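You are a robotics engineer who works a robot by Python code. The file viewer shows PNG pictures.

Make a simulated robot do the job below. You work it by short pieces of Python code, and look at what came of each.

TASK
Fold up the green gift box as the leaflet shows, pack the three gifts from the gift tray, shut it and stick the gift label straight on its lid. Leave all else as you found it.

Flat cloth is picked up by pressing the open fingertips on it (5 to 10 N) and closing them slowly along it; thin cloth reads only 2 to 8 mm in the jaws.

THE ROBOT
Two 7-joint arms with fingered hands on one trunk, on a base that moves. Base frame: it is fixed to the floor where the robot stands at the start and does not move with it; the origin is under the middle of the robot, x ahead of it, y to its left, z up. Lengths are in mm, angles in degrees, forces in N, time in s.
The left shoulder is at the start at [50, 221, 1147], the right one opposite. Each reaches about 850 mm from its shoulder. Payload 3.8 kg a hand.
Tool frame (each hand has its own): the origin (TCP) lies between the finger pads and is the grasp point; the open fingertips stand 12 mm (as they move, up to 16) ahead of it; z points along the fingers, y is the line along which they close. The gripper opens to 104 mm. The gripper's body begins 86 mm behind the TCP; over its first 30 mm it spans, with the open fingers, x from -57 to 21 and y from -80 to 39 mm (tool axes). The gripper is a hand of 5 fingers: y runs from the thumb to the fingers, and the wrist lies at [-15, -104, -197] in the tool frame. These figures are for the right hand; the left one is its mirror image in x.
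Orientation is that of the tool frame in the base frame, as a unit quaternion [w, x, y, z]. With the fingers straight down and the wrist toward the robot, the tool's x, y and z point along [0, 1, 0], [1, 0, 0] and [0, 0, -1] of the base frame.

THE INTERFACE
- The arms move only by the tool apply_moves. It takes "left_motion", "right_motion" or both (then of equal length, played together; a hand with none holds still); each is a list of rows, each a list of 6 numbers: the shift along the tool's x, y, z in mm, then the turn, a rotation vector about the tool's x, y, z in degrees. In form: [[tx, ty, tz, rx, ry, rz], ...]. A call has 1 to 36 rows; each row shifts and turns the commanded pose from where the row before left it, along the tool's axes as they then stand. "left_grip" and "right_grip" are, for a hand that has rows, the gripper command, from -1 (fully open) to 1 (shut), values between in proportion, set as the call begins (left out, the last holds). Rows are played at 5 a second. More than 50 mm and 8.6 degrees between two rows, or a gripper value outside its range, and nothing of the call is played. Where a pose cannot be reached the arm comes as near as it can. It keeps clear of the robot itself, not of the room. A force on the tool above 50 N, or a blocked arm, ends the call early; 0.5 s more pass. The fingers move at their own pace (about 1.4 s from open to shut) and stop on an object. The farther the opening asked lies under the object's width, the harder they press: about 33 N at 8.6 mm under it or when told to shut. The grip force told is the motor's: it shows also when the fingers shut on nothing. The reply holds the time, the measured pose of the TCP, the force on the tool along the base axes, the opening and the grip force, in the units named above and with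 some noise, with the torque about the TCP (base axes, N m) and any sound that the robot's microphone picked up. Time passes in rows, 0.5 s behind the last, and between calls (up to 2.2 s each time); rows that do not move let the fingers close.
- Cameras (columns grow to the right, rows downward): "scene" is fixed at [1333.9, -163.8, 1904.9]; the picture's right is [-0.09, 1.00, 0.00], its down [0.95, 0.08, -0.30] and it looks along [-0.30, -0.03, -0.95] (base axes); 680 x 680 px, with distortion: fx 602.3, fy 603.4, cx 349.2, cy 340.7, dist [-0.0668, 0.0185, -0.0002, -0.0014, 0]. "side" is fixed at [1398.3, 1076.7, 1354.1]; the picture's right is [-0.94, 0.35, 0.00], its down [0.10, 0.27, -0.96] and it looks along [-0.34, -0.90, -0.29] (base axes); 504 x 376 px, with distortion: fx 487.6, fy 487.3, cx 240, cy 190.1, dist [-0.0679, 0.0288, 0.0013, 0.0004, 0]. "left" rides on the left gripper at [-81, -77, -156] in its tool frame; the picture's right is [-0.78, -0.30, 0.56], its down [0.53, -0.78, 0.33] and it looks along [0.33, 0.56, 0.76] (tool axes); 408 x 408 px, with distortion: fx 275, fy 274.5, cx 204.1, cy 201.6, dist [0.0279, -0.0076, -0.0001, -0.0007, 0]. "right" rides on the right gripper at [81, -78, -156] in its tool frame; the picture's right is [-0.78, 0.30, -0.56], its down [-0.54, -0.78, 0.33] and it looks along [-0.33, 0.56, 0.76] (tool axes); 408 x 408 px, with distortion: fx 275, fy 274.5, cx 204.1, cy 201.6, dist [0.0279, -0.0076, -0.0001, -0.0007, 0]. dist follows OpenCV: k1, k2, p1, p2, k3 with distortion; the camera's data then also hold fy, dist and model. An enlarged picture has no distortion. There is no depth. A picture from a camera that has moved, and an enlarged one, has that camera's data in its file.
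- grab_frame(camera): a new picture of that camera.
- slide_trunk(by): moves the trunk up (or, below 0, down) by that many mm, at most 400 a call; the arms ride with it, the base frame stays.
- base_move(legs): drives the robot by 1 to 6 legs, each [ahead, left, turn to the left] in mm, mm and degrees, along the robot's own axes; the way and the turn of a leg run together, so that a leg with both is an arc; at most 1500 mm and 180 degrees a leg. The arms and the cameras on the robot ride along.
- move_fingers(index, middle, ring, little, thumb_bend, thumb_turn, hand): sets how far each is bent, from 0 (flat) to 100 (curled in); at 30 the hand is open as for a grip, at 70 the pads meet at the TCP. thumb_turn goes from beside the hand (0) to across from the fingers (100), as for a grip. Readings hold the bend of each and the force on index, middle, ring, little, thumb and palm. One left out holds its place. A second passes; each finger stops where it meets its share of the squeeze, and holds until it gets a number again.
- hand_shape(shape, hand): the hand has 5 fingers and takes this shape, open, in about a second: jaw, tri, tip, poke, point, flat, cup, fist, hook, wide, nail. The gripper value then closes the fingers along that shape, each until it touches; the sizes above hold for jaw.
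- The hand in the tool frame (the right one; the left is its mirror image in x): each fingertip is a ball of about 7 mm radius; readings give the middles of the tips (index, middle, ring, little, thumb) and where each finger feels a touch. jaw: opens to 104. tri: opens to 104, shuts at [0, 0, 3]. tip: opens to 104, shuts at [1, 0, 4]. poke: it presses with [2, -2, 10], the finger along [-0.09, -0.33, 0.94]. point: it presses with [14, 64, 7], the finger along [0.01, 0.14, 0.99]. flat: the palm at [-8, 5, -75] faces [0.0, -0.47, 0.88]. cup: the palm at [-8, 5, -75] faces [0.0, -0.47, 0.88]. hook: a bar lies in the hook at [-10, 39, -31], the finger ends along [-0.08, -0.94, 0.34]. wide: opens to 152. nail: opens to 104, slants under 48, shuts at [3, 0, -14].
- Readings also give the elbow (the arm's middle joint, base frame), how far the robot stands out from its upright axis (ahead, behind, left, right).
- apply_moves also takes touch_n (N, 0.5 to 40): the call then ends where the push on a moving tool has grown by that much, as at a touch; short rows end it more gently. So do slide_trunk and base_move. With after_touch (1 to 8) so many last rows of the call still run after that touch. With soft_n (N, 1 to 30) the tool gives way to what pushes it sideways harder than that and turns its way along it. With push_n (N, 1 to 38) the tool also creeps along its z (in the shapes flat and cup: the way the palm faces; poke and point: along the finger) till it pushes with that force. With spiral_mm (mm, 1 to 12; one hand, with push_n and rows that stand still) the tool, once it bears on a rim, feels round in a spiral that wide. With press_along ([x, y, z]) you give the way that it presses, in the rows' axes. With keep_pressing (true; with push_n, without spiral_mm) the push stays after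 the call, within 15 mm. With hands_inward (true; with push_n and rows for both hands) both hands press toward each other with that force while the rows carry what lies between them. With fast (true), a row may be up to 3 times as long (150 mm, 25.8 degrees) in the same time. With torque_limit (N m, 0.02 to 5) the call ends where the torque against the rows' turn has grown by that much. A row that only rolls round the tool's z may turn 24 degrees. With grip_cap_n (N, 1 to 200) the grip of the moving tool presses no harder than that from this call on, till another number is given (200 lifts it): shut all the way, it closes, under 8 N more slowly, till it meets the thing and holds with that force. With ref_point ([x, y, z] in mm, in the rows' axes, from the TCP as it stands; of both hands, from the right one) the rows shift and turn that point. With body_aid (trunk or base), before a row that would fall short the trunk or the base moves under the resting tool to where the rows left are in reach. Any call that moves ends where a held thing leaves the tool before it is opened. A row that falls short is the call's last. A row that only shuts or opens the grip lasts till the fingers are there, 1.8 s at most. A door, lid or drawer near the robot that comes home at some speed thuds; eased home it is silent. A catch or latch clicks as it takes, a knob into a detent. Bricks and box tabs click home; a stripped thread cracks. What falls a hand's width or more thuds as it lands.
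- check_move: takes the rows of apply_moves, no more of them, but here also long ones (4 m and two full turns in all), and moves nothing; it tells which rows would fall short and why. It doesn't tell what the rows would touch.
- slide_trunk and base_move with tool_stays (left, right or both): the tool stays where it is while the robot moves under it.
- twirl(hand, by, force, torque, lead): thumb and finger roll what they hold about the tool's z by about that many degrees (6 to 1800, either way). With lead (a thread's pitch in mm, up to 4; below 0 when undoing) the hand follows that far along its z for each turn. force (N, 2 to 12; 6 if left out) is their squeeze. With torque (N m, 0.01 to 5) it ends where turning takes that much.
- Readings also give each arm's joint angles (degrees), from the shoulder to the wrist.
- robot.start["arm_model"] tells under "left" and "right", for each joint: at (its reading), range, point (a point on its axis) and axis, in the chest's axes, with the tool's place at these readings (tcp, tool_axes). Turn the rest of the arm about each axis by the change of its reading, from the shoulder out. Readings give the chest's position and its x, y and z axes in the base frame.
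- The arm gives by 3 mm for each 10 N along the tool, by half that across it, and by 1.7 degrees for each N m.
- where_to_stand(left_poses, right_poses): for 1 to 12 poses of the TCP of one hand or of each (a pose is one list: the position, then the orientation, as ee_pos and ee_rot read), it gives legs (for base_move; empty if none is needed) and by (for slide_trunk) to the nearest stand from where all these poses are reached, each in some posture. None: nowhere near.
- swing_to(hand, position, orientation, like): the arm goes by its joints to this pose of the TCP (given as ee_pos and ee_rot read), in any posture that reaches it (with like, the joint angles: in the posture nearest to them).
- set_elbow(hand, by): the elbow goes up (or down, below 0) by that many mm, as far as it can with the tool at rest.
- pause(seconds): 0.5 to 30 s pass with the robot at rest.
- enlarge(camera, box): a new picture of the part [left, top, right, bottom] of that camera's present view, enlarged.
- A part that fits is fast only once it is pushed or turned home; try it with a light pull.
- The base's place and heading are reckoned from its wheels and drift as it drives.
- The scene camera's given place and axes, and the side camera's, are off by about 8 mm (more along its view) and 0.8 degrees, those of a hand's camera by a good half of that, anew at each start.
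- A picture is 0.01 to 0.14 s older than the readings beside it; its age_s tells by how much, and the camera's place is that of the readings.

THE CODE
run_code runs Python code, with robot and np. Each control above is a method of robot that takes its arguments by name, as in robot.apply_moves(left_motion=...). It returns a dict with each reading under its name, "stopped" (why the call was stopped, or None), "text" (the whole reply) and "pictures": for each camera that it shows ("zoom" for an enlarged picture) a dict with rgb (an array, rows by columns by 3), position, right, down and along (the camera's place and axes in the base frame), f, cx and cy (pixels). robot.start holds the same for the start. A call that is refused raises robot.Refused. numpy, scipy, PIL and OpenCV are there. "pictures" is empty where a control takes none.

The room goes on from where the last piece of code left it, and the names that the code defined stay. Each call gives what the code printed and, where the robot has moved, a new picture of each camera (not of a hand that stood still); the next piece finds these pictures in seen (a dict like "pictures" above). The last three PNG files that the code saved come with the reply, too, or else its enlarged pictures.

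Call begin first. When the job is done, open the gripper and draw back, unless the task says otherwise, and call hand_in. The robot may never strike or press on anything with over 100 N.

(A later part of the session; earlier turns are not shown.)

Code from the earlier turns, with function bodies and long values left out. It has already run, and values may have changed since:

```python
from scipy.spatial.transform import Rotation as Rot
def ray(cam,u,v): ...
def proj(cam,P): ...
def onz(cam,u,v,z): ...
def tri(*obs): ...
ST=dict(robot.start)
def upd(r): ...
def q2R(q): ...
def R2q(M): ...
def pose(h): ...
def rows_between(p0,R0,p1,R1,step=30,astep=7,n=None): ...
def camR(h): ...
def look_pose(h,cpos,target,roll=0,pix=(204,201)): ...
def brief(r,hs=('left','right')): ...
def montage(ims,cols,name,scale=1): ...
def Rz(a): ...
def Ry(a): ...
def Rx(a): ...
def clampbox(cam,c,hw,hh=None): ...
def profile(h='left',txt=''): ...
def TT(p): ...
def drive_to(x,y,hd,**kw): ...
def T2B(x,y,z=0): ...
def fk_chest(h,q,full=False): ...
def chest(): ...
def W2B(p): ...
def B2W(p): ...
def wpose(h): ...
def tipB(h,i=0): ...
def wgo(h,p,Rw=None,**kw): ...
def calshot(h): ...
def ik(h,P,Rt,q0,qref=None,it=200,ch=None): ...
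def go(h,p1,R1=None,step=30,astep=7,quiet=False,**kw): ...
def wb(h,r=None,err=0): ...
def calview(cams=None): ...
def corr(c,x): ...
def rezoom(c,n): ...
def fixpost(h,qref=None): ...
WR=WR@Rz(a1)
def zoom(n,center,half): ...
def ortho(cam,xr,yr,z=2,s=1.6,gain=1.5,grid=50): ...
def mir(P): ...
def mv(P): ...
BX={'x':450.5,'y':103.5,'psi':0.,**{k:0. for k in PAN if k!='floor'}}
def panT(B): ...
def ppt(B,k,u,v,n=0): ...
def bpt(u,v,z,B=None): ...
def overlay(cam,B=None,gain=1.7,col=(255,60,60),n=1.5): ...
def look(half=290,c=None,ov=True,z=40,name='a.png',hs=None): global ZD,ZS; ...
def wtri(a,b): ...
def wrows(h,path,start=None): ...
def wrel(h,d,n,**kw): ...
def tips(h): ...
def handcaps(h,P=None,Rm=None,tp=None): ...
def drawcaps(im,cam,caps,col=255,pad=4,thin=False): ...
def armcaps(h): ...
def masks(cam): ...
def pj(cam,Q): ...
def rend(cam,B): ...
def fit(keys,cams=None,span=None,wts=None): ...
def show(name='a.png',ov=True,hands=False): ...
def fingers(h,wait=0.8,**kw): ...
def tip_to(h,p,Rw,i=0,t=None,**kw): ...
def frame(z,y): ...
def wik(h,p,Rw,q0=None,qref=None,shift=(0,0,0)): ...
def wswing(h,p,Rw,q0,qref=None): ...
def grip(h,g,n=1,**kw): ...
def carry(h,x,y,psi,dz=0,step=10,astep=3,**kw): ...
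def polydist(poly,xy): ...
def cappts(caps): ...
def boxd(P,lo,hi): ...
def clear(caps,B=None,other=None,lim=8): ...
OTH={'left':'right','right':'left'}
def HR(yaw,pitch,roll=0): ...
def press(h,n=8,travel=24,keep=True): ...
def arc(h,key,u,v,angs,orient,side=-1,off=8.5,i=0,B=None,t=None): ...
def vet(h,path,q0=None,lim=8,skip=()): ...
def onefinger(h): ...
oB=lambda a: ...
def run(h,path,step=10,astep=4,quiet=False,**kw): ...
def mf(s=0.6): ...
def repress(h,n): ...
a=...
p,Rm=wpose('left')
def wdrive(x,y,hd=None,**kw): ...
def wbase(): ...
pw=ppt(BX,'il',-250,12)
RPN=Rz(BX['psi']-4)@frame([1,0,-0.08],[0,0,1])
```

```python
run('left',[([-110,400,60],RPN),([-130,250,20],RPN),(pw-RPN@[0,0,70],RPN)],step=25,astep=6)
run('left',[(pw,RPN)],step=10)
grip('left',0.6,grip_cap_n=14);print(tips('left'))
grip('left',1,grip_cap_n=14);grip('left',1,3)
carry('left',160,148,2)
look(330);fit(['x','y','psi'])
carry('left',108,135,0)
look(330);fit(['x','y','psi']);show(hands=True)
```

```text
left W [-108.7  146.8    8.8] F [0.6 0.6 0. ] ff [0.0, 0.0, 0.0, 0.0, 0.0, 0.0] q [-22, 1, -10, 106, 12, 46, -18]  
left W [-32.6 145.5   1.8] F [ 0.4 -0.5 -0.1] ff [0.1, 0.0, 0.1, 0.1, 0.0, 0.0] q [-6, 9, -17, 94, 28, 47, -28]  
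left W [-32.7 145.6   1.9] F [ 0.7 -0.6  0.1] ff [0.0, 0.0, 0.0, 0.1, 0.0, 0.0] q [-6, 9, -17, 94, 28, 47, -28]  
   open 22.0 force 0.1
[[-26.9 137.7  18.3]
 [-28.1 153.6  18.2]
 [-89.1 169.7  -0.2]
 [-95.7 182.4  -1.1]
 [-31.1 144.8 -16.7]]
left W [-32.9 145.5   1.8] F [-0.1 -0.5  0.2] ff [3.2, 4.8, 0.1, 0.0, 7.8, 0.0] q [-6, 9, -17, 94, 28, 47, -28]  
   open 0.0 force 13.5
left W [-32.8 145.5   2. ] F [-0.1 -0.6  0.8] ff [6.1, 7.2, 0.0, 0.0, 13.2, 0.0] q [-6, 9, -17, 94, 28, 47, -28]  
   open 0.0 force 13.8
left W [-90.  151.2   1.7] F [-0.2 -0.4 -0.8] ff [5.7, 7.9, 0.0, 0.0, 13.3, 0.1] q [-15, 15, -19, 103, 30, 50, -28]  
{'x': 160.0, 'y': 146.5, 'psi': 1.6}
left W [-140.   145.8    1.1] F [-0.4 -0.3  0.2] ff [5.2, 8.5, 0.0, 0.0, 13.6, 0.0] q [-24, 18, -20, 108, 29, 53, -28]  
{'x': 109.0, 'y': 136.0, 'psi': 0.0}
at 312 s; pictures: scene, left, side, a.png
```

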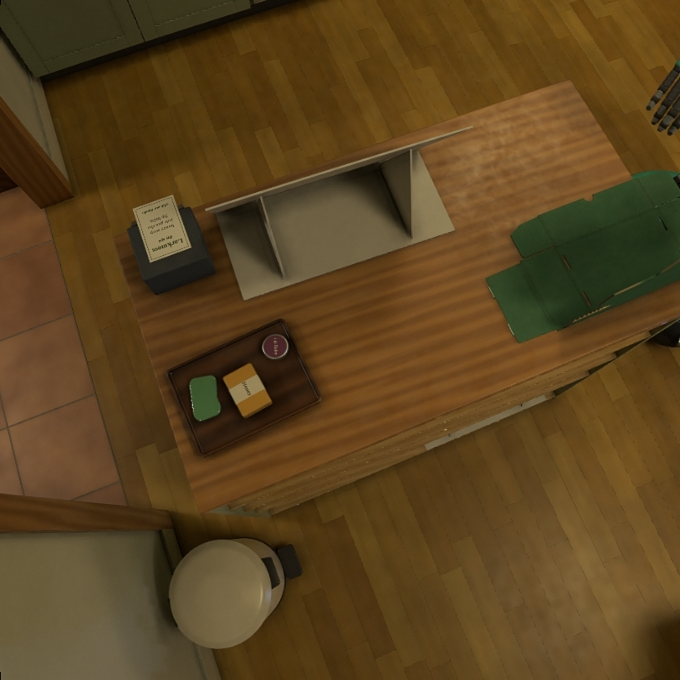

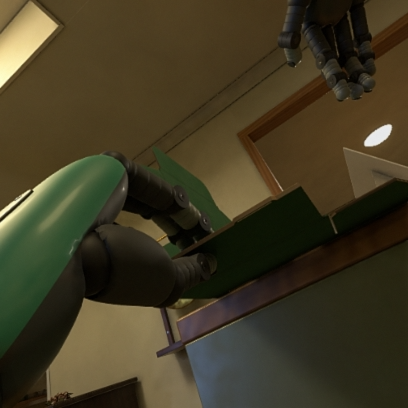

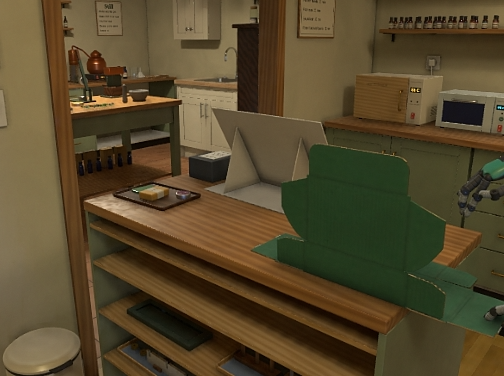

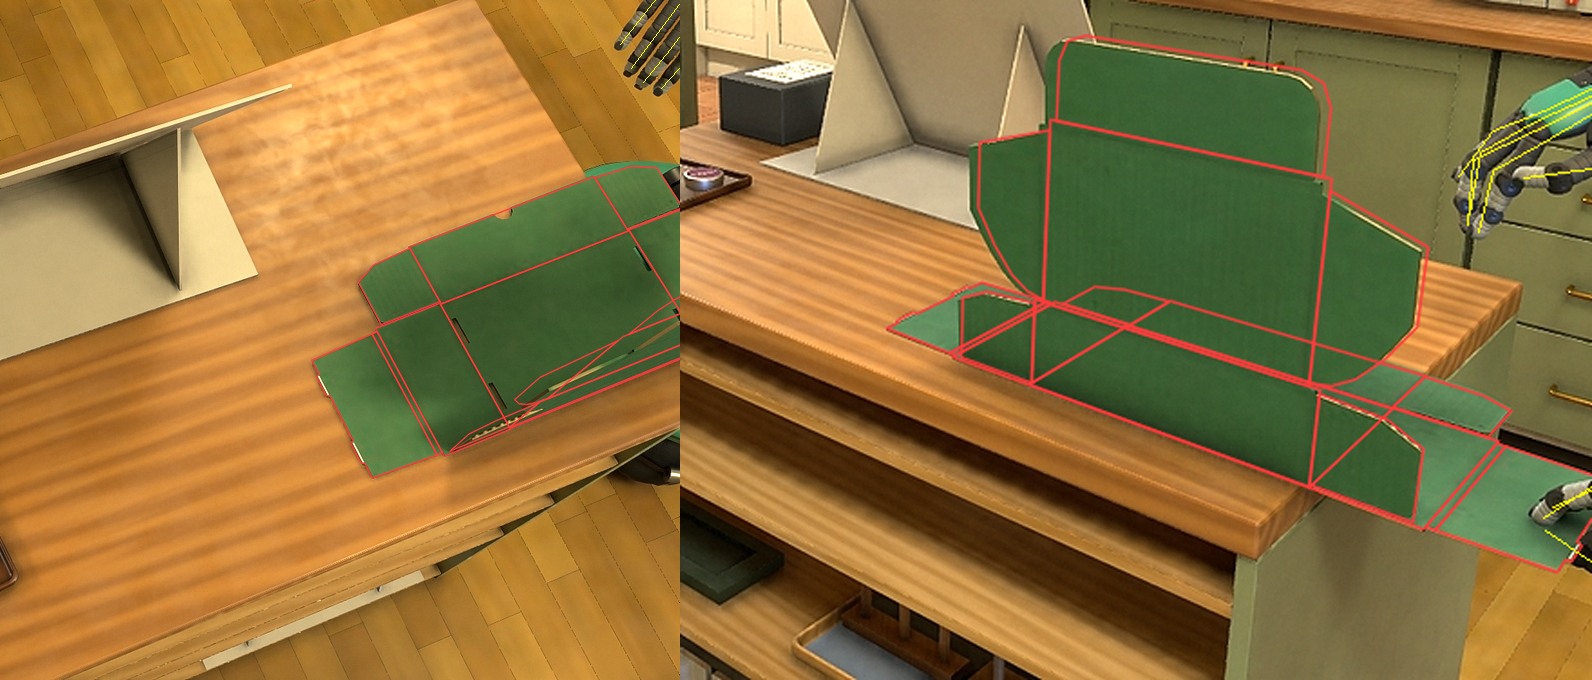

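```python
fit(['back'])
fingers('right',index=12,middle=30,ring=15,little=10,thumb_bend=100,thumb_turn=0);print(ST['right_fingertips'])
RH=HR(45,35,0);POLE=np.array([78,112,10.])
t=np.array(ST['right_fingertips'][1]);print((RH@(np.array(ST['right_fingertips'])-t).T).T[:,2])
vet('right',[(POLE-RH@t,RH,BX)],lim=15)
tip_to('right',POLE+[-10,-20,60],RH,1);tip_to('right',POLE+[0,0,10],RH,1)
press('right',4)
grip('left',-0.3)
wrel('left',[-70,10,0],5)
wgo('left',[-200,170,110],HR(-5,20))
onefinger('left')
def turned(B,pole,d):
    c=np.array([B['x'],B['y'],0])-[pole[0],pole[1],0];c=Rz(d)@c
    return dict(B,x=pole[0]+c[0],y=pole[1]+c[1],psi=B['psi']+d)
POLE=tips('right')[1];t=np.array(ST['left_fingertips'][0]);PT=[]
for d in range(8,-91,-7):
    Bb=turned(BX,POLE,d);Rw=HR(-10+d*0.25,52)
    PT.append((bpt(-240,-79,-8,Bb)-Rw@t,Rw,Bb))
vet('left',PT[::2],lim=15)
```

```text
{'back': 86.0}
[[8.8, 80.8, -8.8], [-11.9, 59.7, 4.2], [-30.6, 80.0, -8.9], [-52.6, 70.8, -29.6], [39.3, 44.0, -52.0]]
[12.9  0.  13.  33.8 56.3]
0 [27.4 78.2 14.4] [64, 6, -55, 73, 46, -68, 4]  {'f1d-floor': 0, 'f2d-floor': 13, 'f0d-floor': 12, 'f1d-table': 2}
right W [17.2 58.7 73.7] F [0.  0.1 0.3] ff [0.1, 0.0, 0.0, 0.1, 0.0, 0.1] q [64, 7, -47, 81, 45, -79, 4]  
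right W [26.9 79.1 24.5] F [ 0.2 -0.3 -0.3] ff [0.1, 0.1, 0.0, 0.1, 0.0, 0.1] q [62, 4, -50, 74, 42, -72, 2]  
right W [27.5 77.1 13.2] F [0.2 0.2 0.8] ff [0.0, 0.2, 0.0, 0.0, 0.1, 0.0] q [61, 4, -50, 74, 42, -70, 2] STOP stopped in row 8 (right hand): the force on the tool changed by as much as was asked; the commanded pose now lies on the row's line, as far along as the tool got 
right W [27.  77.4 12.7] F [-0.8 -1.4  3.6] ff [0.0, 3.7, 0.1, 0.1, 0.0, 0.1] q [60, 5, -50, 74, 42, -70, 2]  
[[ 78.9 141.9  24.6]
 [ 78.2 111.4  10.2]
 [105.2 112.   22.6]]
left W [-139.8  145.6    1.3] F [-0.8  0.3 -0.3] ff [0.0, 0.0, 0.1, 0.1, 0.1, 0.1] q [-24, 18, -20, 108, 29, 53, -28]  
   open 65.7 force 0.1
left W [-209.1  156.     3.1] F [ 1.  -0.5 -0.1] ff [0.0, 0.1, 0.1, 0.0, 0.0, 0.1] q [-36, 21, -19, 114, 27, 60, -27]  
left W [-205.3  162.3   40.6] F [0.  0.2 0.1] ff [0.0, 0.0, 0.0, 0.0, 0.1, 0.0] q [-53, 11, -9, 144, 40, 18, -43]  ERR 70
   !! left hand out of reach, approached as far as the arm can: row 5 (row 5: joint 4 at its end (1 is at the shoulder); short by 9.0 mm and 6.0 degrees)
[[-11.4, 96.4, -24.8], [10.3, -21.5, -35.7], [23.1, -23.0, -44.3], [42.0, -18.9, -57.1], [-16.5, 33.3, -31.4]] [0.0, 89.0, 91.0, 95.0, 100.0, 88.0]
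0 [-218.    54.3   -3.2] [40, 34, -53, 134, 34, -109, 62]  {'f0d-il': -1}
1 [-231.   109.6   -3.2] [35, 48, -47, 141, 41, -101, 57]  {'f0d-il': 0}
2 [-231.2  167.    -3.2] [30, 66, -40, 141, 50, -87, 51] IK! 19 3 {'f0d-il': 1}
3 [-218.6  223.2   -3.2] [33, 83, -41, 141, 61, -70, 42] IK! 3 0 {'f0d-il': 2}
4 [-193.7  275.3   -3.2] [36, 91, -45, 134, 71, -61, 27]  {'f0d-il': 2}
5 [-157.8  320.4   -3.2] [37, 90, -43, 123, 79, -59, 12]  {'f0d-il': 3}
6 [-113.   356.3   -3.2] [34, 82, -36, 110, 82, -65, -3]  {'f0d-il': 3}
7 [-61.6 381.   -3.2] [38, 68, -29, 95, 77, -76, -16]  {'f0d-il': 3}
at 333 s; pictures: scene, right, left, side
```

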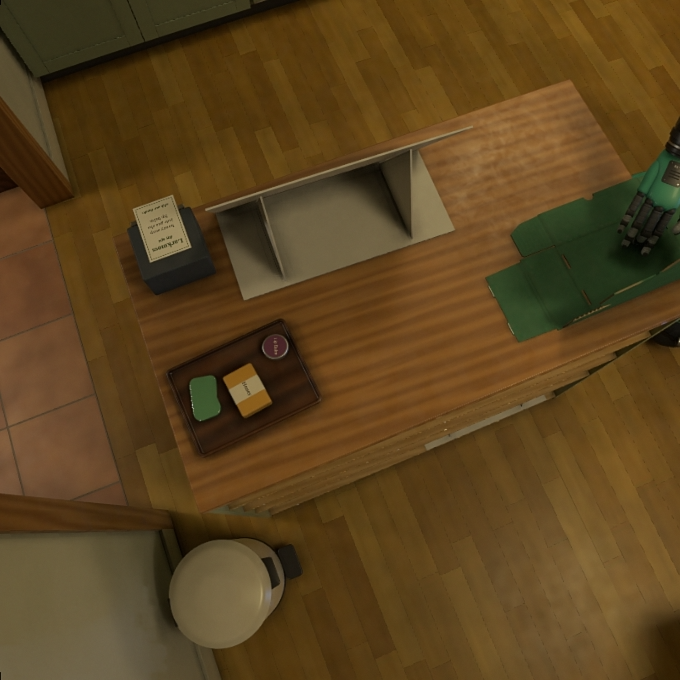

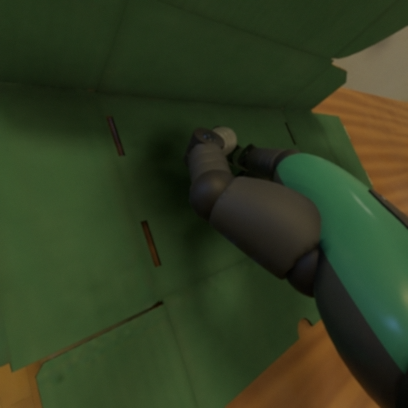

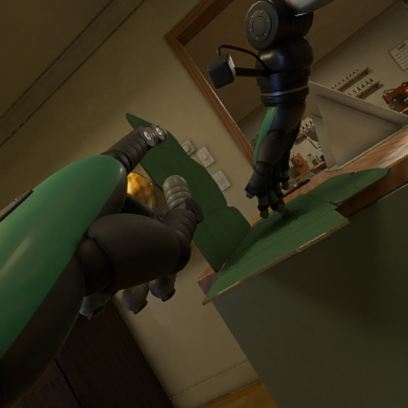

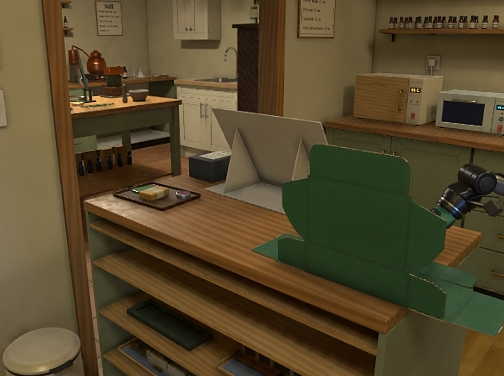

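```python
PT=[]
for d in range(8,-91,-7):
    Bb=turned(BX,POLE,d);Rw=HR(-8+d*0.25,48)
    u=np.interp(-d,[15,55],[-208,-245])
    PT.append((bpt(u,-80,-8,Bb)-Rw@t,Rw,Bb))
vet('left',PT[::2],lim=15)
print(wpose('left'),tips('left'))
pre=[([-215,120,90],HR(-5,15),BX),([-190,70,70],PT[0][1],BX),(PT[0][0]+[0,0,40],PT[0][1],BX)]
vet('left',pre,lim=25)
```

```text
0 [-187.    54.4  -10.1] [39, 34, -52, 131, 29, -105, 60]  {'f0d-sl': 12, 'f0d-tl': 9, 'f2p-il': 3, 'f1d-il': -1, 'f0d-il': -1, 'f2d-il': 5, 'f1p-il': -3, 'thd-il': 2}
1 [-200.4  102.   -10.1] [34, 45, -47, 138, 35, -99, 56]  {'f0d-sl': 12, 'f0d-tl': 9, 'f2p-il': 3, 'f1d-il': 0, 'f0d-il': 0, 'f2d-il': 5, 'f1p-il': -2, 'thd-il': 7}
2 [-207.2  153.4  -10.1] [30, 61, -41, 141, 43, -88, 52] IK! 3 0 {'f0d-tl': 12, 'f2p-il': 8, 'f1d-il': 5, 'f0d-il': 1, 'f2d-il': 10, 'f1p-il': 3}
3 [-208.7  211.1  -10.1] [30, 81, -41, 141, 54, -69, 47] IK! 7 1 {'f0d-il': 3}
4 [-195.1  270.5  -10.1] [36, 94, -48, 137, 66, -54, 33]  {'f0d-il': 4}
5 [-162.9  321.4  -10.1] [38, 95, -49, 126, 77, -50, 15]  {'f0d-il': 4}
6 [-117.2  358.1  -10.1] [36, 88, -42, 113, 84, -55, -1]  {'f0d-il': 5}
7 [-64.8 383.3 -10.1] [33, 72, -28, 98, 80, -68, -14]  {'f0d-il': 5}
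(array([-205.2,  159.9,   41.3]), array([[ 0.1,  0.5,  0.9],
       [ 1. , -0. , -0.1],
       [ 0. ,  0.9, -0.5]])) [[-178.6  145.9  136.9]
 [-246.   173.2   41. ]
 [-253.3  186.6   44.1]
 [-260.8  206.    54.3]
 [-216.6  143.9   85.8]]
0 [-215, 120, 90] [-63, 26, 2, 141, -18, -66, 27] IK! 405 48 {'f0d-hand': 23}
1 [-190, 70, 70] [53, 37, -50, 135, 46, -112, 66]  {}
2 [-187.    54.4   29.9] [45, 33, -51, 133, 35, -110, 62]  {}
at 333 s; pictures: none, as the robot has not moved
```

```python
wrel('right',[0,0,30],3)
wdrive(-618,45)
tip_to('right',np.r_[POLE[:2],45],RH,1);tip_to('right',np.r_[POLE[:2],20],RH,1)
press('right',4)
look(330);fit(['x','y','psi','back'])
POLE=tips('right')[1];PT=[]
for d in range(8,-91,-7):
    Bb=turned(BX,POLE,d);Rw=HR(-8+d*0.25,48,22)
    u=np.interp(-d,[15,55],[-225,-245])
    PT.append((bpt(u,-80,-5,Bb)-Rw@t,Rw,Bb))
pre=[([-240,150,80],HR(-5,10),BX),(PT[0][0]+[-20,10,70],PT[0][1],BX),(PT[0][0]+[0,0,30],PT[0][1],BX)]
print(wpose('left')[0])
vet('left',pre+PT[::2],lim=15)
```

```text
right W [27.5 75.4 40.3] F [-0.2 -0.7  0.3] ff [0.1, 0.0, 0.0, 0.1, 0.1, 0.0] q [63, 4, -49, 75, 43, -74, 2]  
[[-63.199921473407265, 39.28867466766111, 0.0]] None [401.6, 924.7, -63.9] [676.0, 376.0, 361.0, 335.0]
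base W [-616.    45.2   -1.9]
right W [21.  81.2 50.4] F [0.1 0.4 1.1] ff [0.1, 0.1, 0.0, 0.0, 0.1, 0.1] q [69, 2, -45, 60, 48, -71, -9]  
right W [26.4 79.3 25.5] F [ 0.4 -0.2 -0.8] ff [0.0, 0.0, 0.0, 0.0, 0.0, 0.1] q [68, 2, -45, 57, 48, -68, -11]  
right W [23.7 79.5 14. ] F [ 0.3 -0.5 -0.2] ff [0.0, 0.0, 0.0, 0.1, 0.0, 0.0] q [67, 2, -46, 57, 47, -67, -11] STOP stopped in row 8 (right hand): the force on the tool changed by as much as was asked; the commanded pose now lies on the row's line, as far along as the tool got 
right W [23.5 79.8 13.8] F [-0.1  0.4  4.7] ff [0.1, 4.5, 0.0, 0.0, 0.0, 0.1] q [67, 2, -46, 57, 47, -66, -11]  
[[ 75.2 144.5  25.1]
 [ 73.4 113.7  10.2]
 [101.6 114.7  23.3]]
{'x': 107.0, 'y': 133.0, 'psi': 0.4, 'back': 85.0}
[-267.6  202.1   40.9]
0 [-240, 150, 80] [16, 57, -41, 141, -7, -87, 64] IK! 143 19 {}
1 [-214.6   83.7   69.4] [68, 28, -65, 121, 45, -112, 51]  {}
2 [-194.6   73.7   29.4] [58, 23, -60, 116, 33, -111, 42]  {}
3 [-194.6   73.7   -0.6] [54, 24, -61, 115, 29, -107, 42]  {'f1d-il': 9, 'f1p-il': 7, 'thd-il': 11, 'f0d-il': 1}
4 [-207.5  125.2   -0.6] [50, 34, -58, 124, 32, -104, 37]  {'f1d-il': 9, 'f1p-il': 7, 'thd-il': 13, 'f0d-il': 1}
5 [-210.8  179.9   -0.6] [46, 46, -52, 129, 37, -98, 31]  {'f1d-il': 12, 'f1p-il': 10, 'f0d-il': 2}
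6 [-205.   237.5   -0.6] [41, 58, -45, 131, 44, -88, 23]  {'f0d-il': 3}
7 [-185.1  294.1   -0.6] [38, 68, -41, 127, 52, -78, 13]  {'f0d-il': 3}
8 [-149.8  343.    -0.6] [38, 71, -38, 118, 59, -71, -1]  {'f0d-il': 3}
9 [-102.7  379.7   -0.6] [42, 66, -37, 105, 63, -71, -16]  {'f0d-il': 3}
10 [-48.8 404.9  -0.6] [49, 57, -37, 89, 64, -73, -30]  {'f0d-il': 3}
at 341 s; pictures: scene, right, left, side, a.png
```

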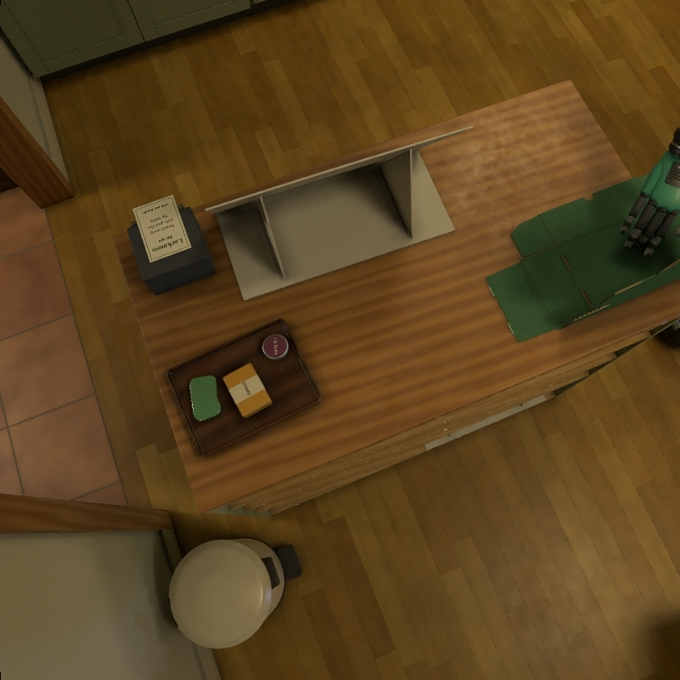

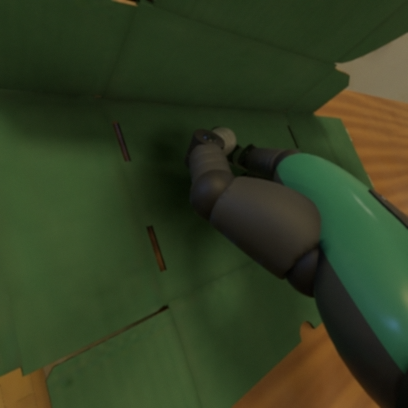

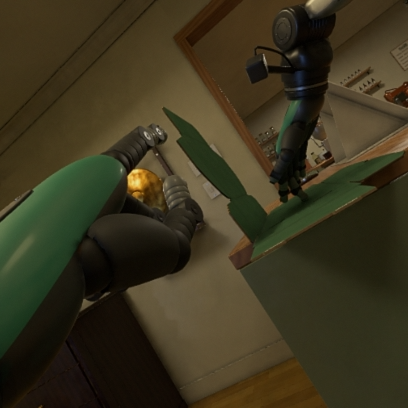

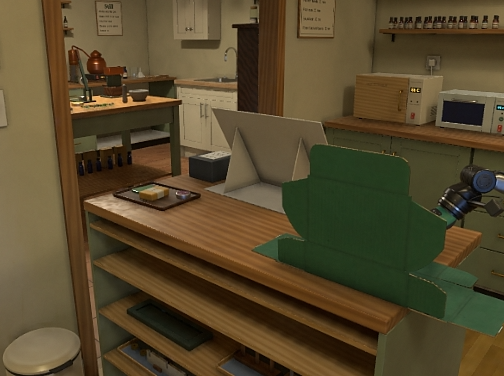

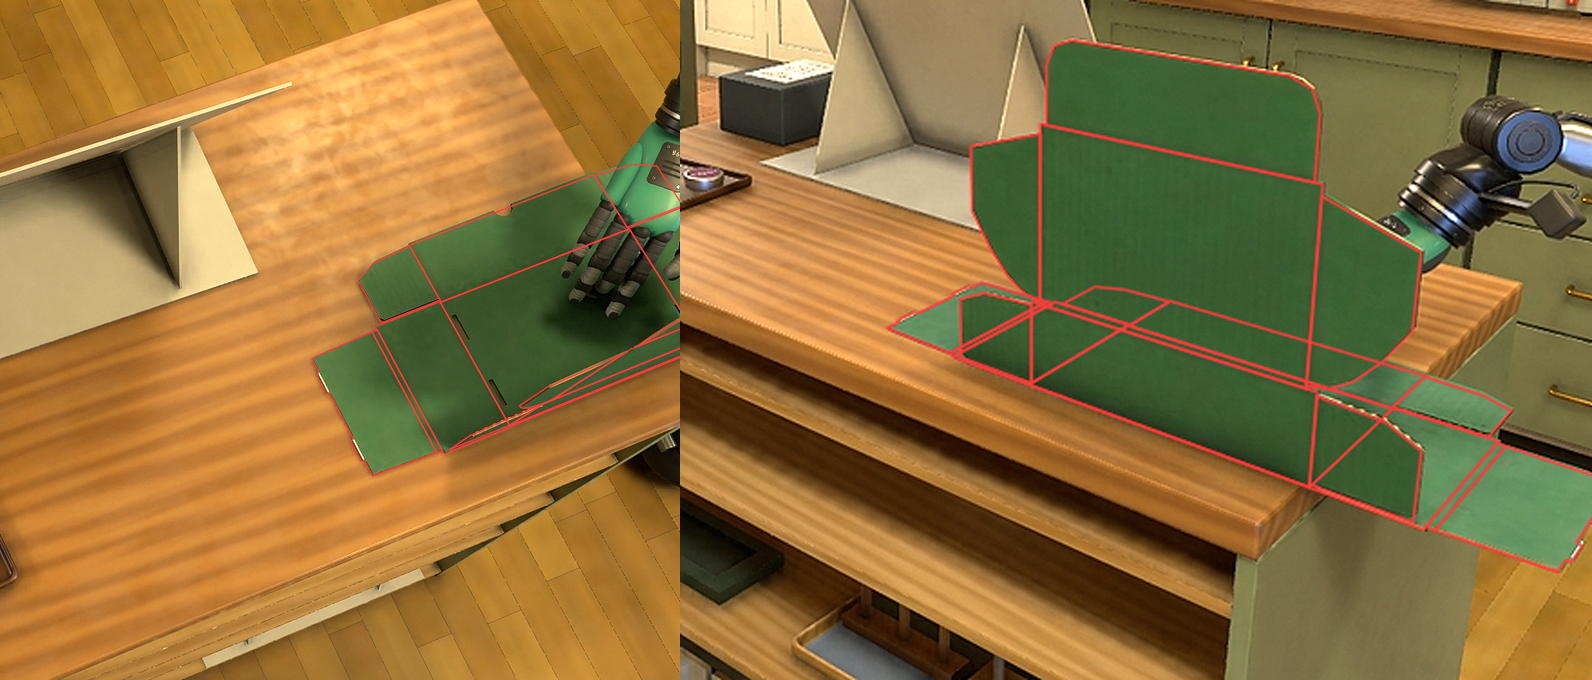

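```python
p,Rm=wpose('left')
run('left',[([-175,120,75],Rm),(PT[0][0]+[10,0,75],PT[0][1]),(PT[0][0]+[0,0,30],PT[0][1]),PT[0]],step=20,astep=6)
print(tips('left')[0],ppt(BX,'il',-225,-70))
run('left',PT[1:8],step=8)
BX.update(PT[7][2]);look(330);fit(['x','y','psi']);show(hands=True);print(PT[7][2]['x'],PT[7][2]['y'],PT[7][2]['psi']);wb('right')
```

```text
left W [-182.6   85.1   72.2] F [ 0.2  0.1 -1. ] ff [0.0, 0.0, 0.0, 0.0, 0.0, 0.0] q [23, 1, -34, 131, 164, 106, -172]  ERR 75
   !! left hand out of reach, approached as far as the arm can: row 17 (row 17: joint 5, 7 at its end (1 is at the shoulder); short by 1.0 mm and 3.0 degrees)
[-97.7  41.8 103. ] [-117.5   61.4    1.5]
left W [-187.8   85.6   67.1] F [ 0.   0.7 -0.2] ff [0.0, 0.0, 0.0, 0.0, 0.0, 0.0] q [23, 1, -35, 130, 164, 107, -172]  ERR 193
   !! left hand out of reach, approached as far as the arm can: row 2 (row 2: joint 5, 7 at its end (1 is at the shoulder); short by 7.0 mm and 2.0 degrees)
{'x': 106.4, 'y': 133.8, 'psi': 0.2}
111.41606651949996 106.2514399035272 -40.6
right W [22.3 79.4 12.8] F [-1.4 -0.4  3.3] ff [0.1, 2.9, 0.0, 0.0, 0.0, 0.0] q [66, 2, -46, 57, 47, -66, -11]
at 347 s; pictures: scene, left, side, a.png
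```

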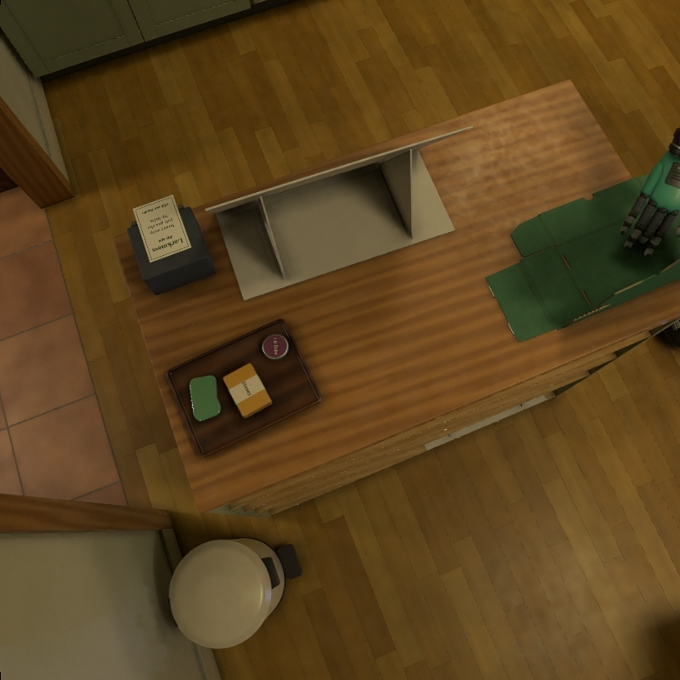

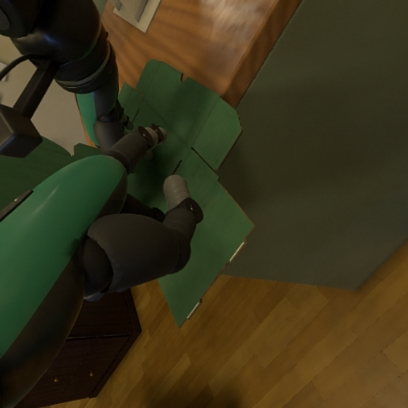

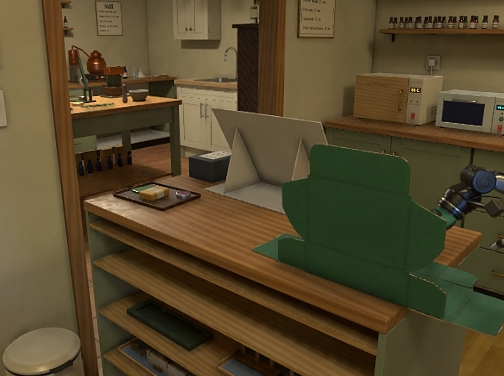

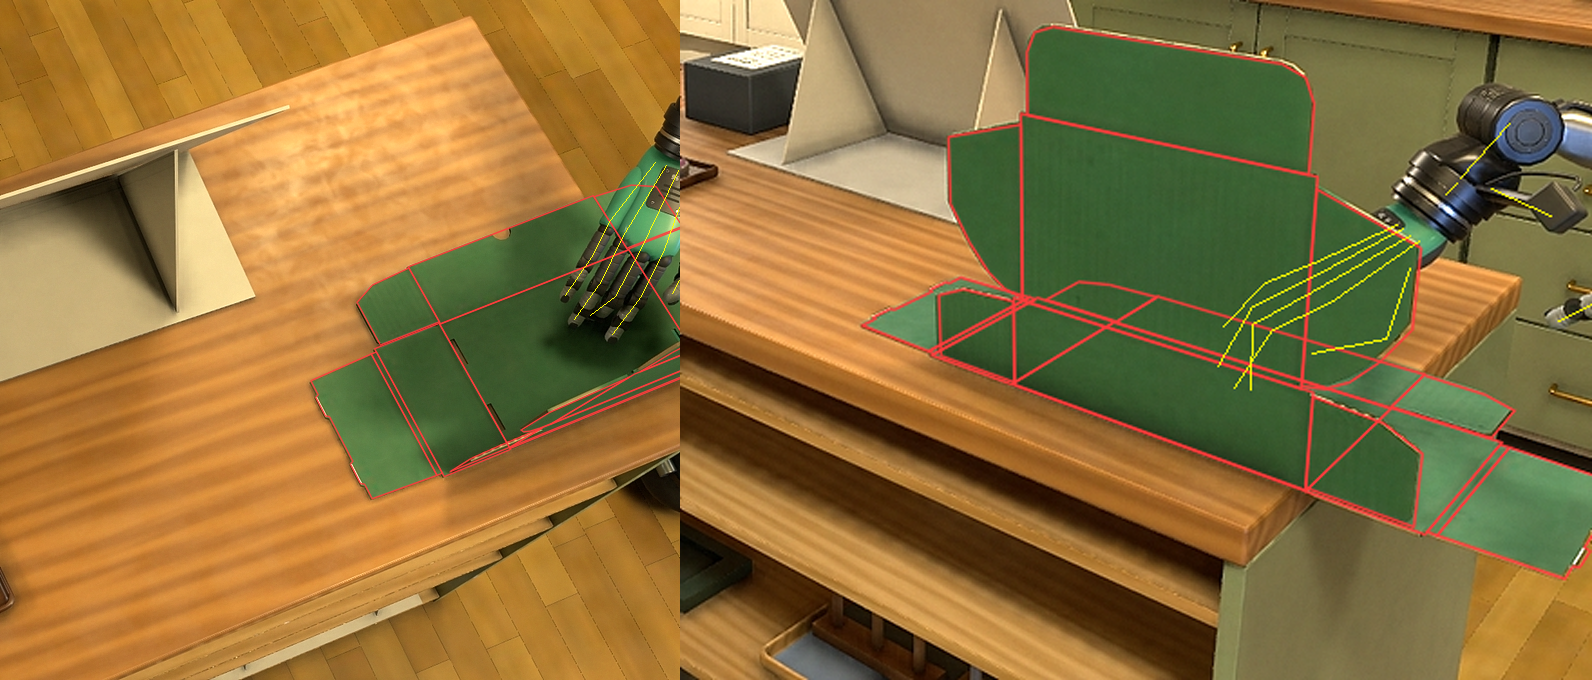

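```python
class Short(Exception): pass
def run(h,path,step=10,astep=4,quiet=False,check=True,**kw):
    p0,R0=wpose(h);rows=[]
    for e in path:
        p1,R1=np.array(e[0],float),(R0 if e[1] is None else e[1]);rows+=rows_between(p0,R0,p1,R1,step,astep);p0,R0=p1,R1
    for i in range(0,len(rows),36):
        if check:
            tx=robot.check_move(**{h+'_motion':rows[i:i+36]})['text']
            if not tx.startswith('every'): raise Short(tx.split('\n')[0]+' of %d'%len(rows))
        r=upd(robot.apply_moves(**{h+'_motion':rows[i:i+36]},**kw))
        if r['stopped'] or 'out of reach' in r['text']:break
    err=np.linalg.norm(wpose(h)[0]-p0)
    if not quiet or r['stopped'] or err>5: wb(h,r,err)
    if 'out of reach' in r['text'] and err>6: raise Short('fell short')
    return r
def wgo(h,p,Rw=None,step=25,astep=6,**kw): return run(h,[(p,Rw)],step=step,astep=astep,**kw)
wgo('left',[-160,200,90],HR(-10,12))
wgo('left',[-130,400,120],HR(-10,20))
wswing('left',[-130,400,130],HR(-10,35),[45,45,-40,110,35,-80,30])
```

```text
Traceback (most recent call last):
  File "code46", line 18, in <module>
    wgo('left',[-160,200,90],HR(-10,12))
    ~~~^^^^^^^^^^^^^^^^^^^^^^^^^^^^^^^^^
  File "code46", line 17, in wgo
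    def wgo(h,p,Rw=None,step=25,astep=6,**kw): return run(h,[(p,Rw)],step=step,astep=astep,**kw)
                                                      ~~~^^^^^^^^^^^^^^^^^^^^^^^^^^^^^^^^^^^^^^^
  File "code46", line 10, in run
    if not tx.startswith('every'): raise Short(tx.split('\n')[0]+' of %d'%len(rows))
                                   ^^^^^^^^^^^^^^^^^^^^^^^^^^^^^^^^^^^^^^^^^^^^^^^^^
Short: left hand would fall short: row 1, 2, 3, 4, 5 (row 1: joint 5, 7 at its end (1 is at the shoulder); short by 14.0 mm and 2.0 degrees; another posture of the arm reaches the last pose; with body_aid the robot looks for a place from which the rows are in reach) of 5
at 347 s; pictures: scene, side
```

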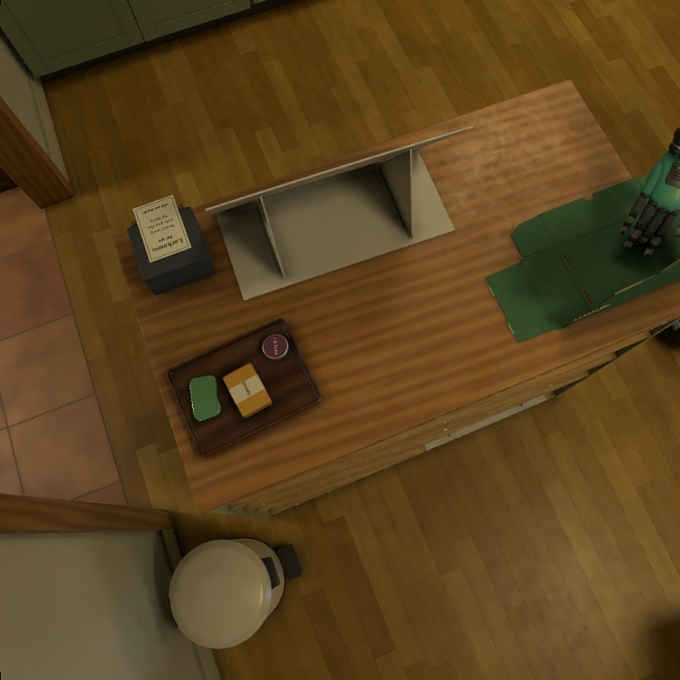

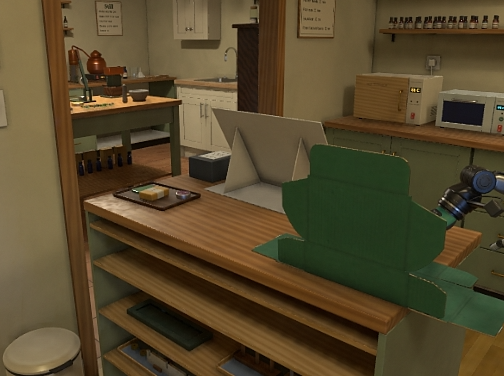

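```python
def jpath(h,q1,n=8):
    q0=np.array(ST[h+'_joint angles']);cp,cR=chest();out=[]
    P0,R0=fk_chest(h,q0);d=wpose(h)[0]-B2W(cp+cR@P0)
    for s in np.linspace(0,1,n+1)[1:]:
        P,Rt=fk_chest(h,q0+s*(np.array(q1)-q0));out.append((B2W(cp+cR@P)+d,WR.T@cR@Rt,BX))
    return out
JP=jpath('left',[30,30,-10,125,150,95,-160])
for p,Rw,_ in JP: print(p,clear(handcaps('left',p,Rw),BX,handcaps('right'),25))
run('left',JP,step=25,astep=6)
print(wpose('left')[0])
wswing('left',[-130,440,170],HR(-5,35),[45,45,-40,110,35,-80,30])
```

```text
[-164.4  125.2   68.9] {('f0p', 'hand'): 11, ('f0d', 'hand'): 13}
[-143.5  166.7   74.9] {}
[-125.3  209.7   85.3] {('f0d', 'wl'): 20}
[-110.4  253.5  100.2] {('f0d', 'lid'): 21, ('f0p', 'wl'): -11, ('thd', 'wl'): 11, ('f0d', 'wl'): -9}
[-99.1 297.5 119.3] {}
[-91.6 341.3 142.6] {}
[-88.3 384.2 169.9] {}
[-89.3 425.6 200.7] {}
left W [-88.5 425.7 200. ] F [-0.4 -0.  -0.3] ff [0.0, 0.0, 0.1, 0.0, 0.0, 0.0] q [30, 27, -8, 125, 148, 94, -163]  
[-88.5 425.7 200. ]
left W [-130.   439.7  170.7] F [0.3 0.1 1.1] ff [0.0, 0.0, 0.1, 0.0, 0.0, 0.1] q [50, 94, -31, 112, 86, -65, 18]
at 356 s; pictures: scene, left, side
```

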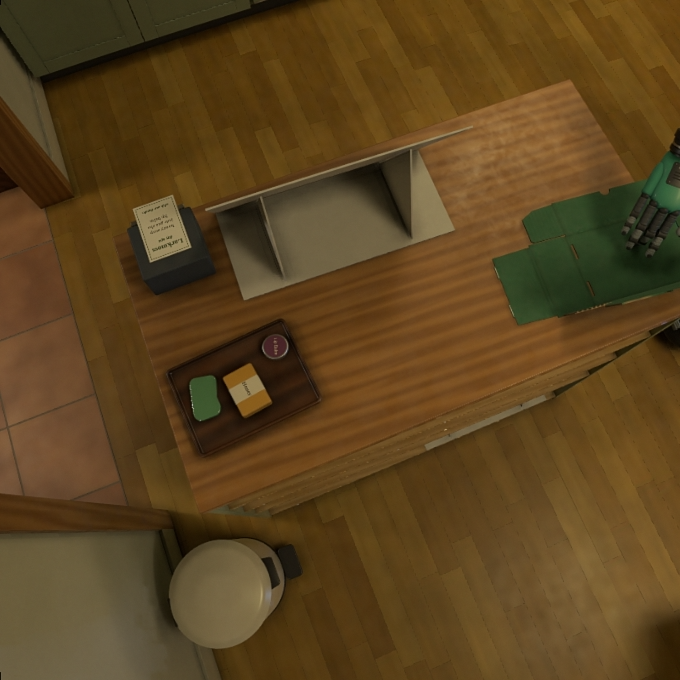

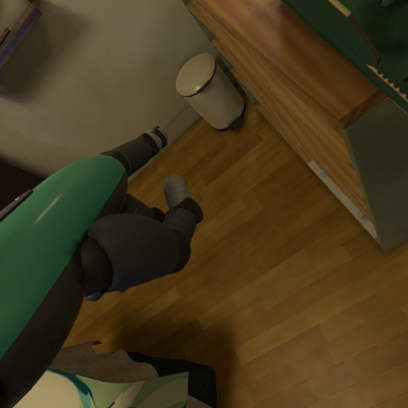

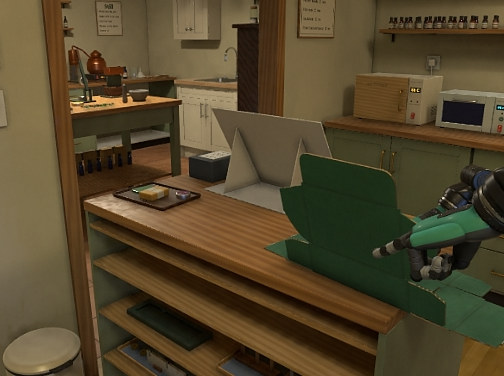

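```python
_run0=run
def run(h,path,step=10,astep=4,ok=(),lim=3,**kw):
    "ok: list of (handpart prefix, object) contacts allowed; '*' allows all"
    if ok!='*':
        p0,R0=wpose(h);oc=handcaps(OTH[h])+armcaps(OTH[h]);bad={};B0=BX
        for j,e in enumerate(path):
            p1,R1=np.array(e[0],float),(R0 if e[1] is None else e[1]);B1=e[2] if len(e)>2 else B0
            if j==0 and len(e)>2: B0=B1 if np.linalg.norm(p1-p0)<25 else B0
            rv=Rot.from_matrix(R0.T@R1).as_rotvec();n=int(max(1,np.linalg.norm(p1-p0)/12,np.degrees(np.linalg.norm(rv))/4))
            for s in np.linspace(0,1,n+1)[1:]:
                Bb={k:B0[k]+s*(B1[k]-B0[k]) for k in B0}
                for (a,b),d in clear(handcaps(h,p0+s*(p1-p0),R0@Rot.from_rotvec(rv*s).as_matrix()),Bb,oc,lim).items():
                    if not any(a.startswith(x) and (y=='*' or b==y) for x,y in ok): bad[(j,a,b)]=min(d,bad.get((j,a,b),99))
            p0,R0,B0=p1,R1,B1
        if bad: raise Short('would touch %s'%bad)
    return _run0(h,path,step=step,astep=astep,**kw)
def tip_to(h,p,Rw,i=0,t=None,**kw):
    t=np.array(ST[h+'_fingertips'][i]) if t is None else np.array(t)
    return wgo(h,np.array(p,float)-Rw@t,Rw,**kw)
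BX.update(psi=-10,back=78);look(330);fit(['x','y','psi','back']);fit(['x','y','psi','back','lid','wl']);show(hands=True);wb('right')
```

```text
{'x': 90.9, 'y': 128.3, 'psi': -6.0, 'back': 74.0}
{'x': 90.9, 'y': 128.3, 'psi': -6.0, 'back': 74.0, 'lid': 0.0, 'wl': 32.0}
right W [24.8 82.7 14.7] F [-0.1  2.2  6.3] ff [0.0, 5.9, 0.0, 0.0, 0.0, 0.1] q [67, 2, -45, 58, 47, -66, -11]
at 357 s; pictures: a.png
```

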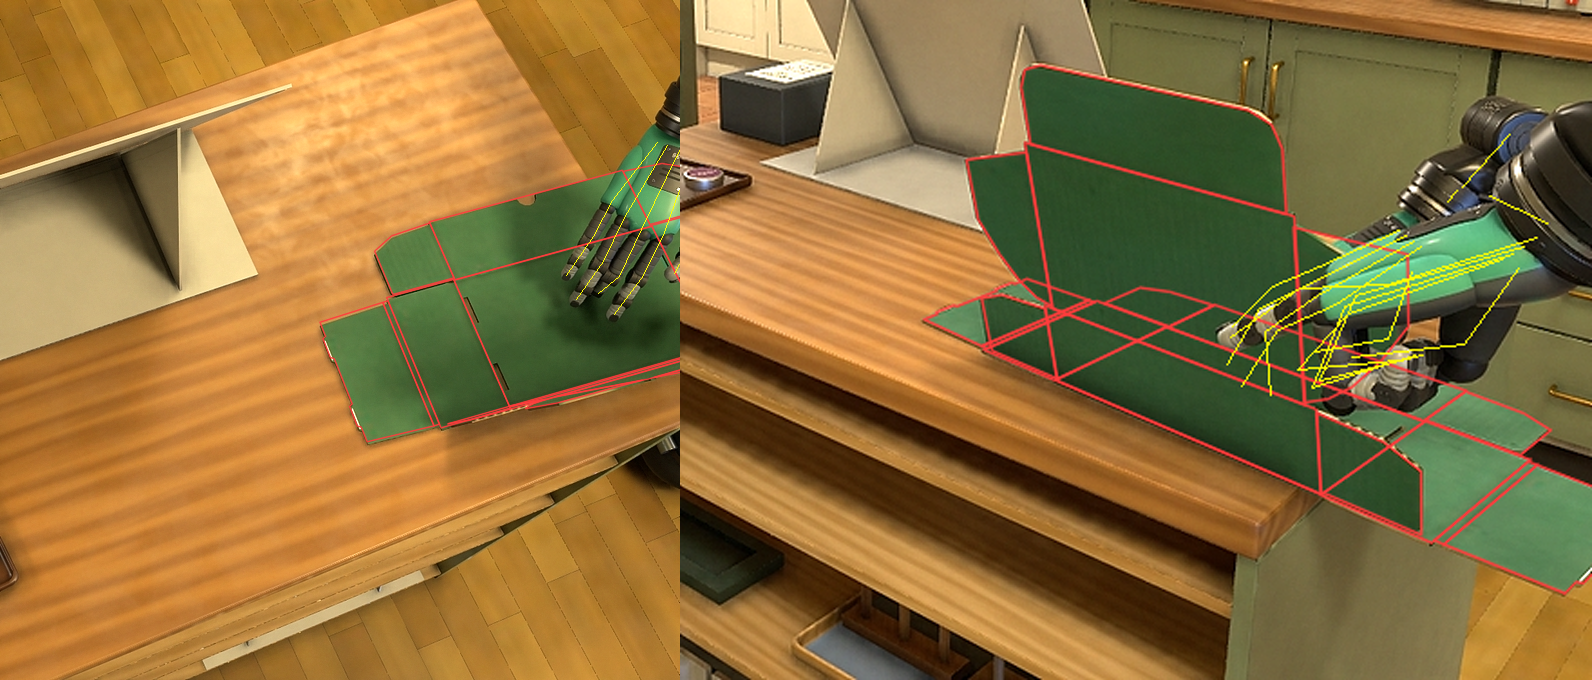

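```python
BX['wl']=0
r=upd(robot.set_elbow(hand='left',by=-130));wb('left',r)
POLE=tips('right')[1];PT=[];t=np.array(ST['left_fingertips'][0])
for d in list(range(7,-84,-7))+[-84]:
    Bb=turned(BX,POLE,d);Rw=HR(-8+d*0.25,48,22)
    u=np.interp(-d,[10,45],[-215,-240])
    PT.append((bpt(u,-80,-5,Bb)-Rw@t,Rw,Bb if d<0 else BX))
wgo('left',[-210,400,70],HR(-10,45,15))
wgo('left',[-215,220,60],PT[0][1])
run('left',[(PT[0][0]+[0,0,60],None),PT[0]],step=15)
print(tips('left')[0],ppt(BX,'il',-215,-70))
```

```text
left W [-130.3  440.1  174.3] F [-0.3 -0.6  2.4] ff [0.0, 0.1, 0.0, 0.0, 0.0, 0.0] q [129, 92, -106, 112, 84, -69, 18]  
left W [-210.8  398.    66.6] F [ 0.4 -0.2 -0.9] ff [0.1, 0.1, 0.1, 0.0, 0.1, 0.0] q [119, 99, -110, 131, 72, -70, 14]  
left W [-216.3  220.9   59.9] F [-0.1 -0.3  0.1] ff [0.1, 0.0, 0.0, 0.0, 0.0, 0.0] q [116, 61, -111, 134, 67, -78, 52]  
left W [-210.7   97.1   -0.3] F [ 0.5 -0.7  0.3] ff [0.0, 0.1, 0.1, 0.0, 0.0, 0.1] q [109, 32, -112, 122, 64, -77, 71]  
[-123.    46.6   -5.1] [-130.2   81.1    1.5]
at 368 s; pictures: scene, left, side
```

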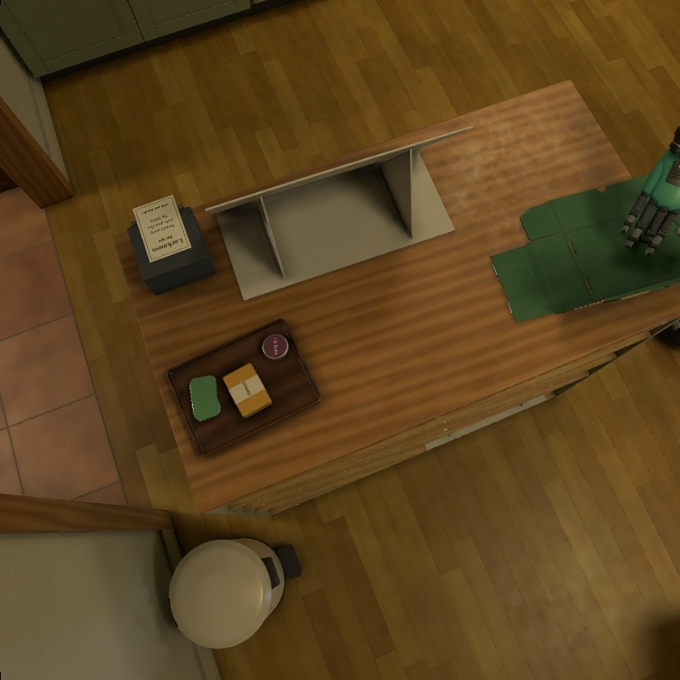

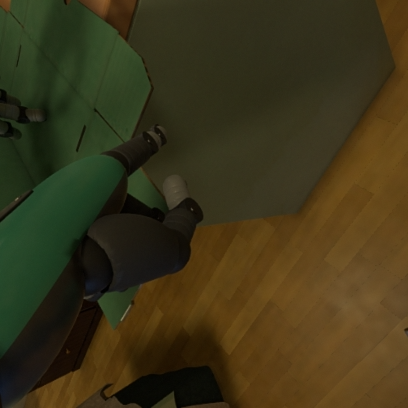

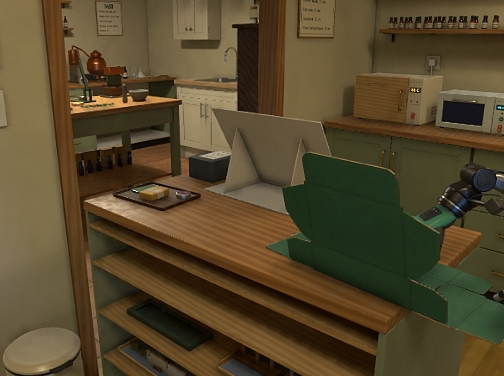

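```python
look(330);fit(['x','y','psi','back','wl'])
run('left',PT[1:8],step=8,ok=[('f0d','*')])
print({k:round(PT[7][2][k],1) for k in('x','y','psi')})
BX.update({k:PT[7][2][k] for k in('x','y','psi')});look(330);fit(['x','y','psi']);fit(['x','y','psi','back','wl']);show(hands=True);wb('right')
```

```text
{'x': 87.4, 'y': 124.3, 'psi': -5.8, 'back': 74.0, 'wl': 46.0}
left W [-203.7  295.9   -2.6] F [ 1.1 -1.5 -0.4] ff [0.3, 0.0, 0.1, 0.0, 0.1, 0.0] q [115, 77, -122, 132, 60, -63, 27]  
{'x': np.float64(93.7), 'y': np.float64(105.7), 'psi': -48.0}
{'x': 105.2, 'y': 128.7, 'psi': -39.2}
{'x': 105.2, 'y': 128.7, 'psi': -39.2, 'back': 77.0, 'wl': -2.0}
right W [23.8 81.7 15.9] F [1.  0.2 4.3] ff [0.0, 4.4, 0.0, 0.0, 0.1, 0.0] q [67, 2, -45, 59, 46, -68, -10]
at 374 s; pictures: scene, left, side, a.png
```

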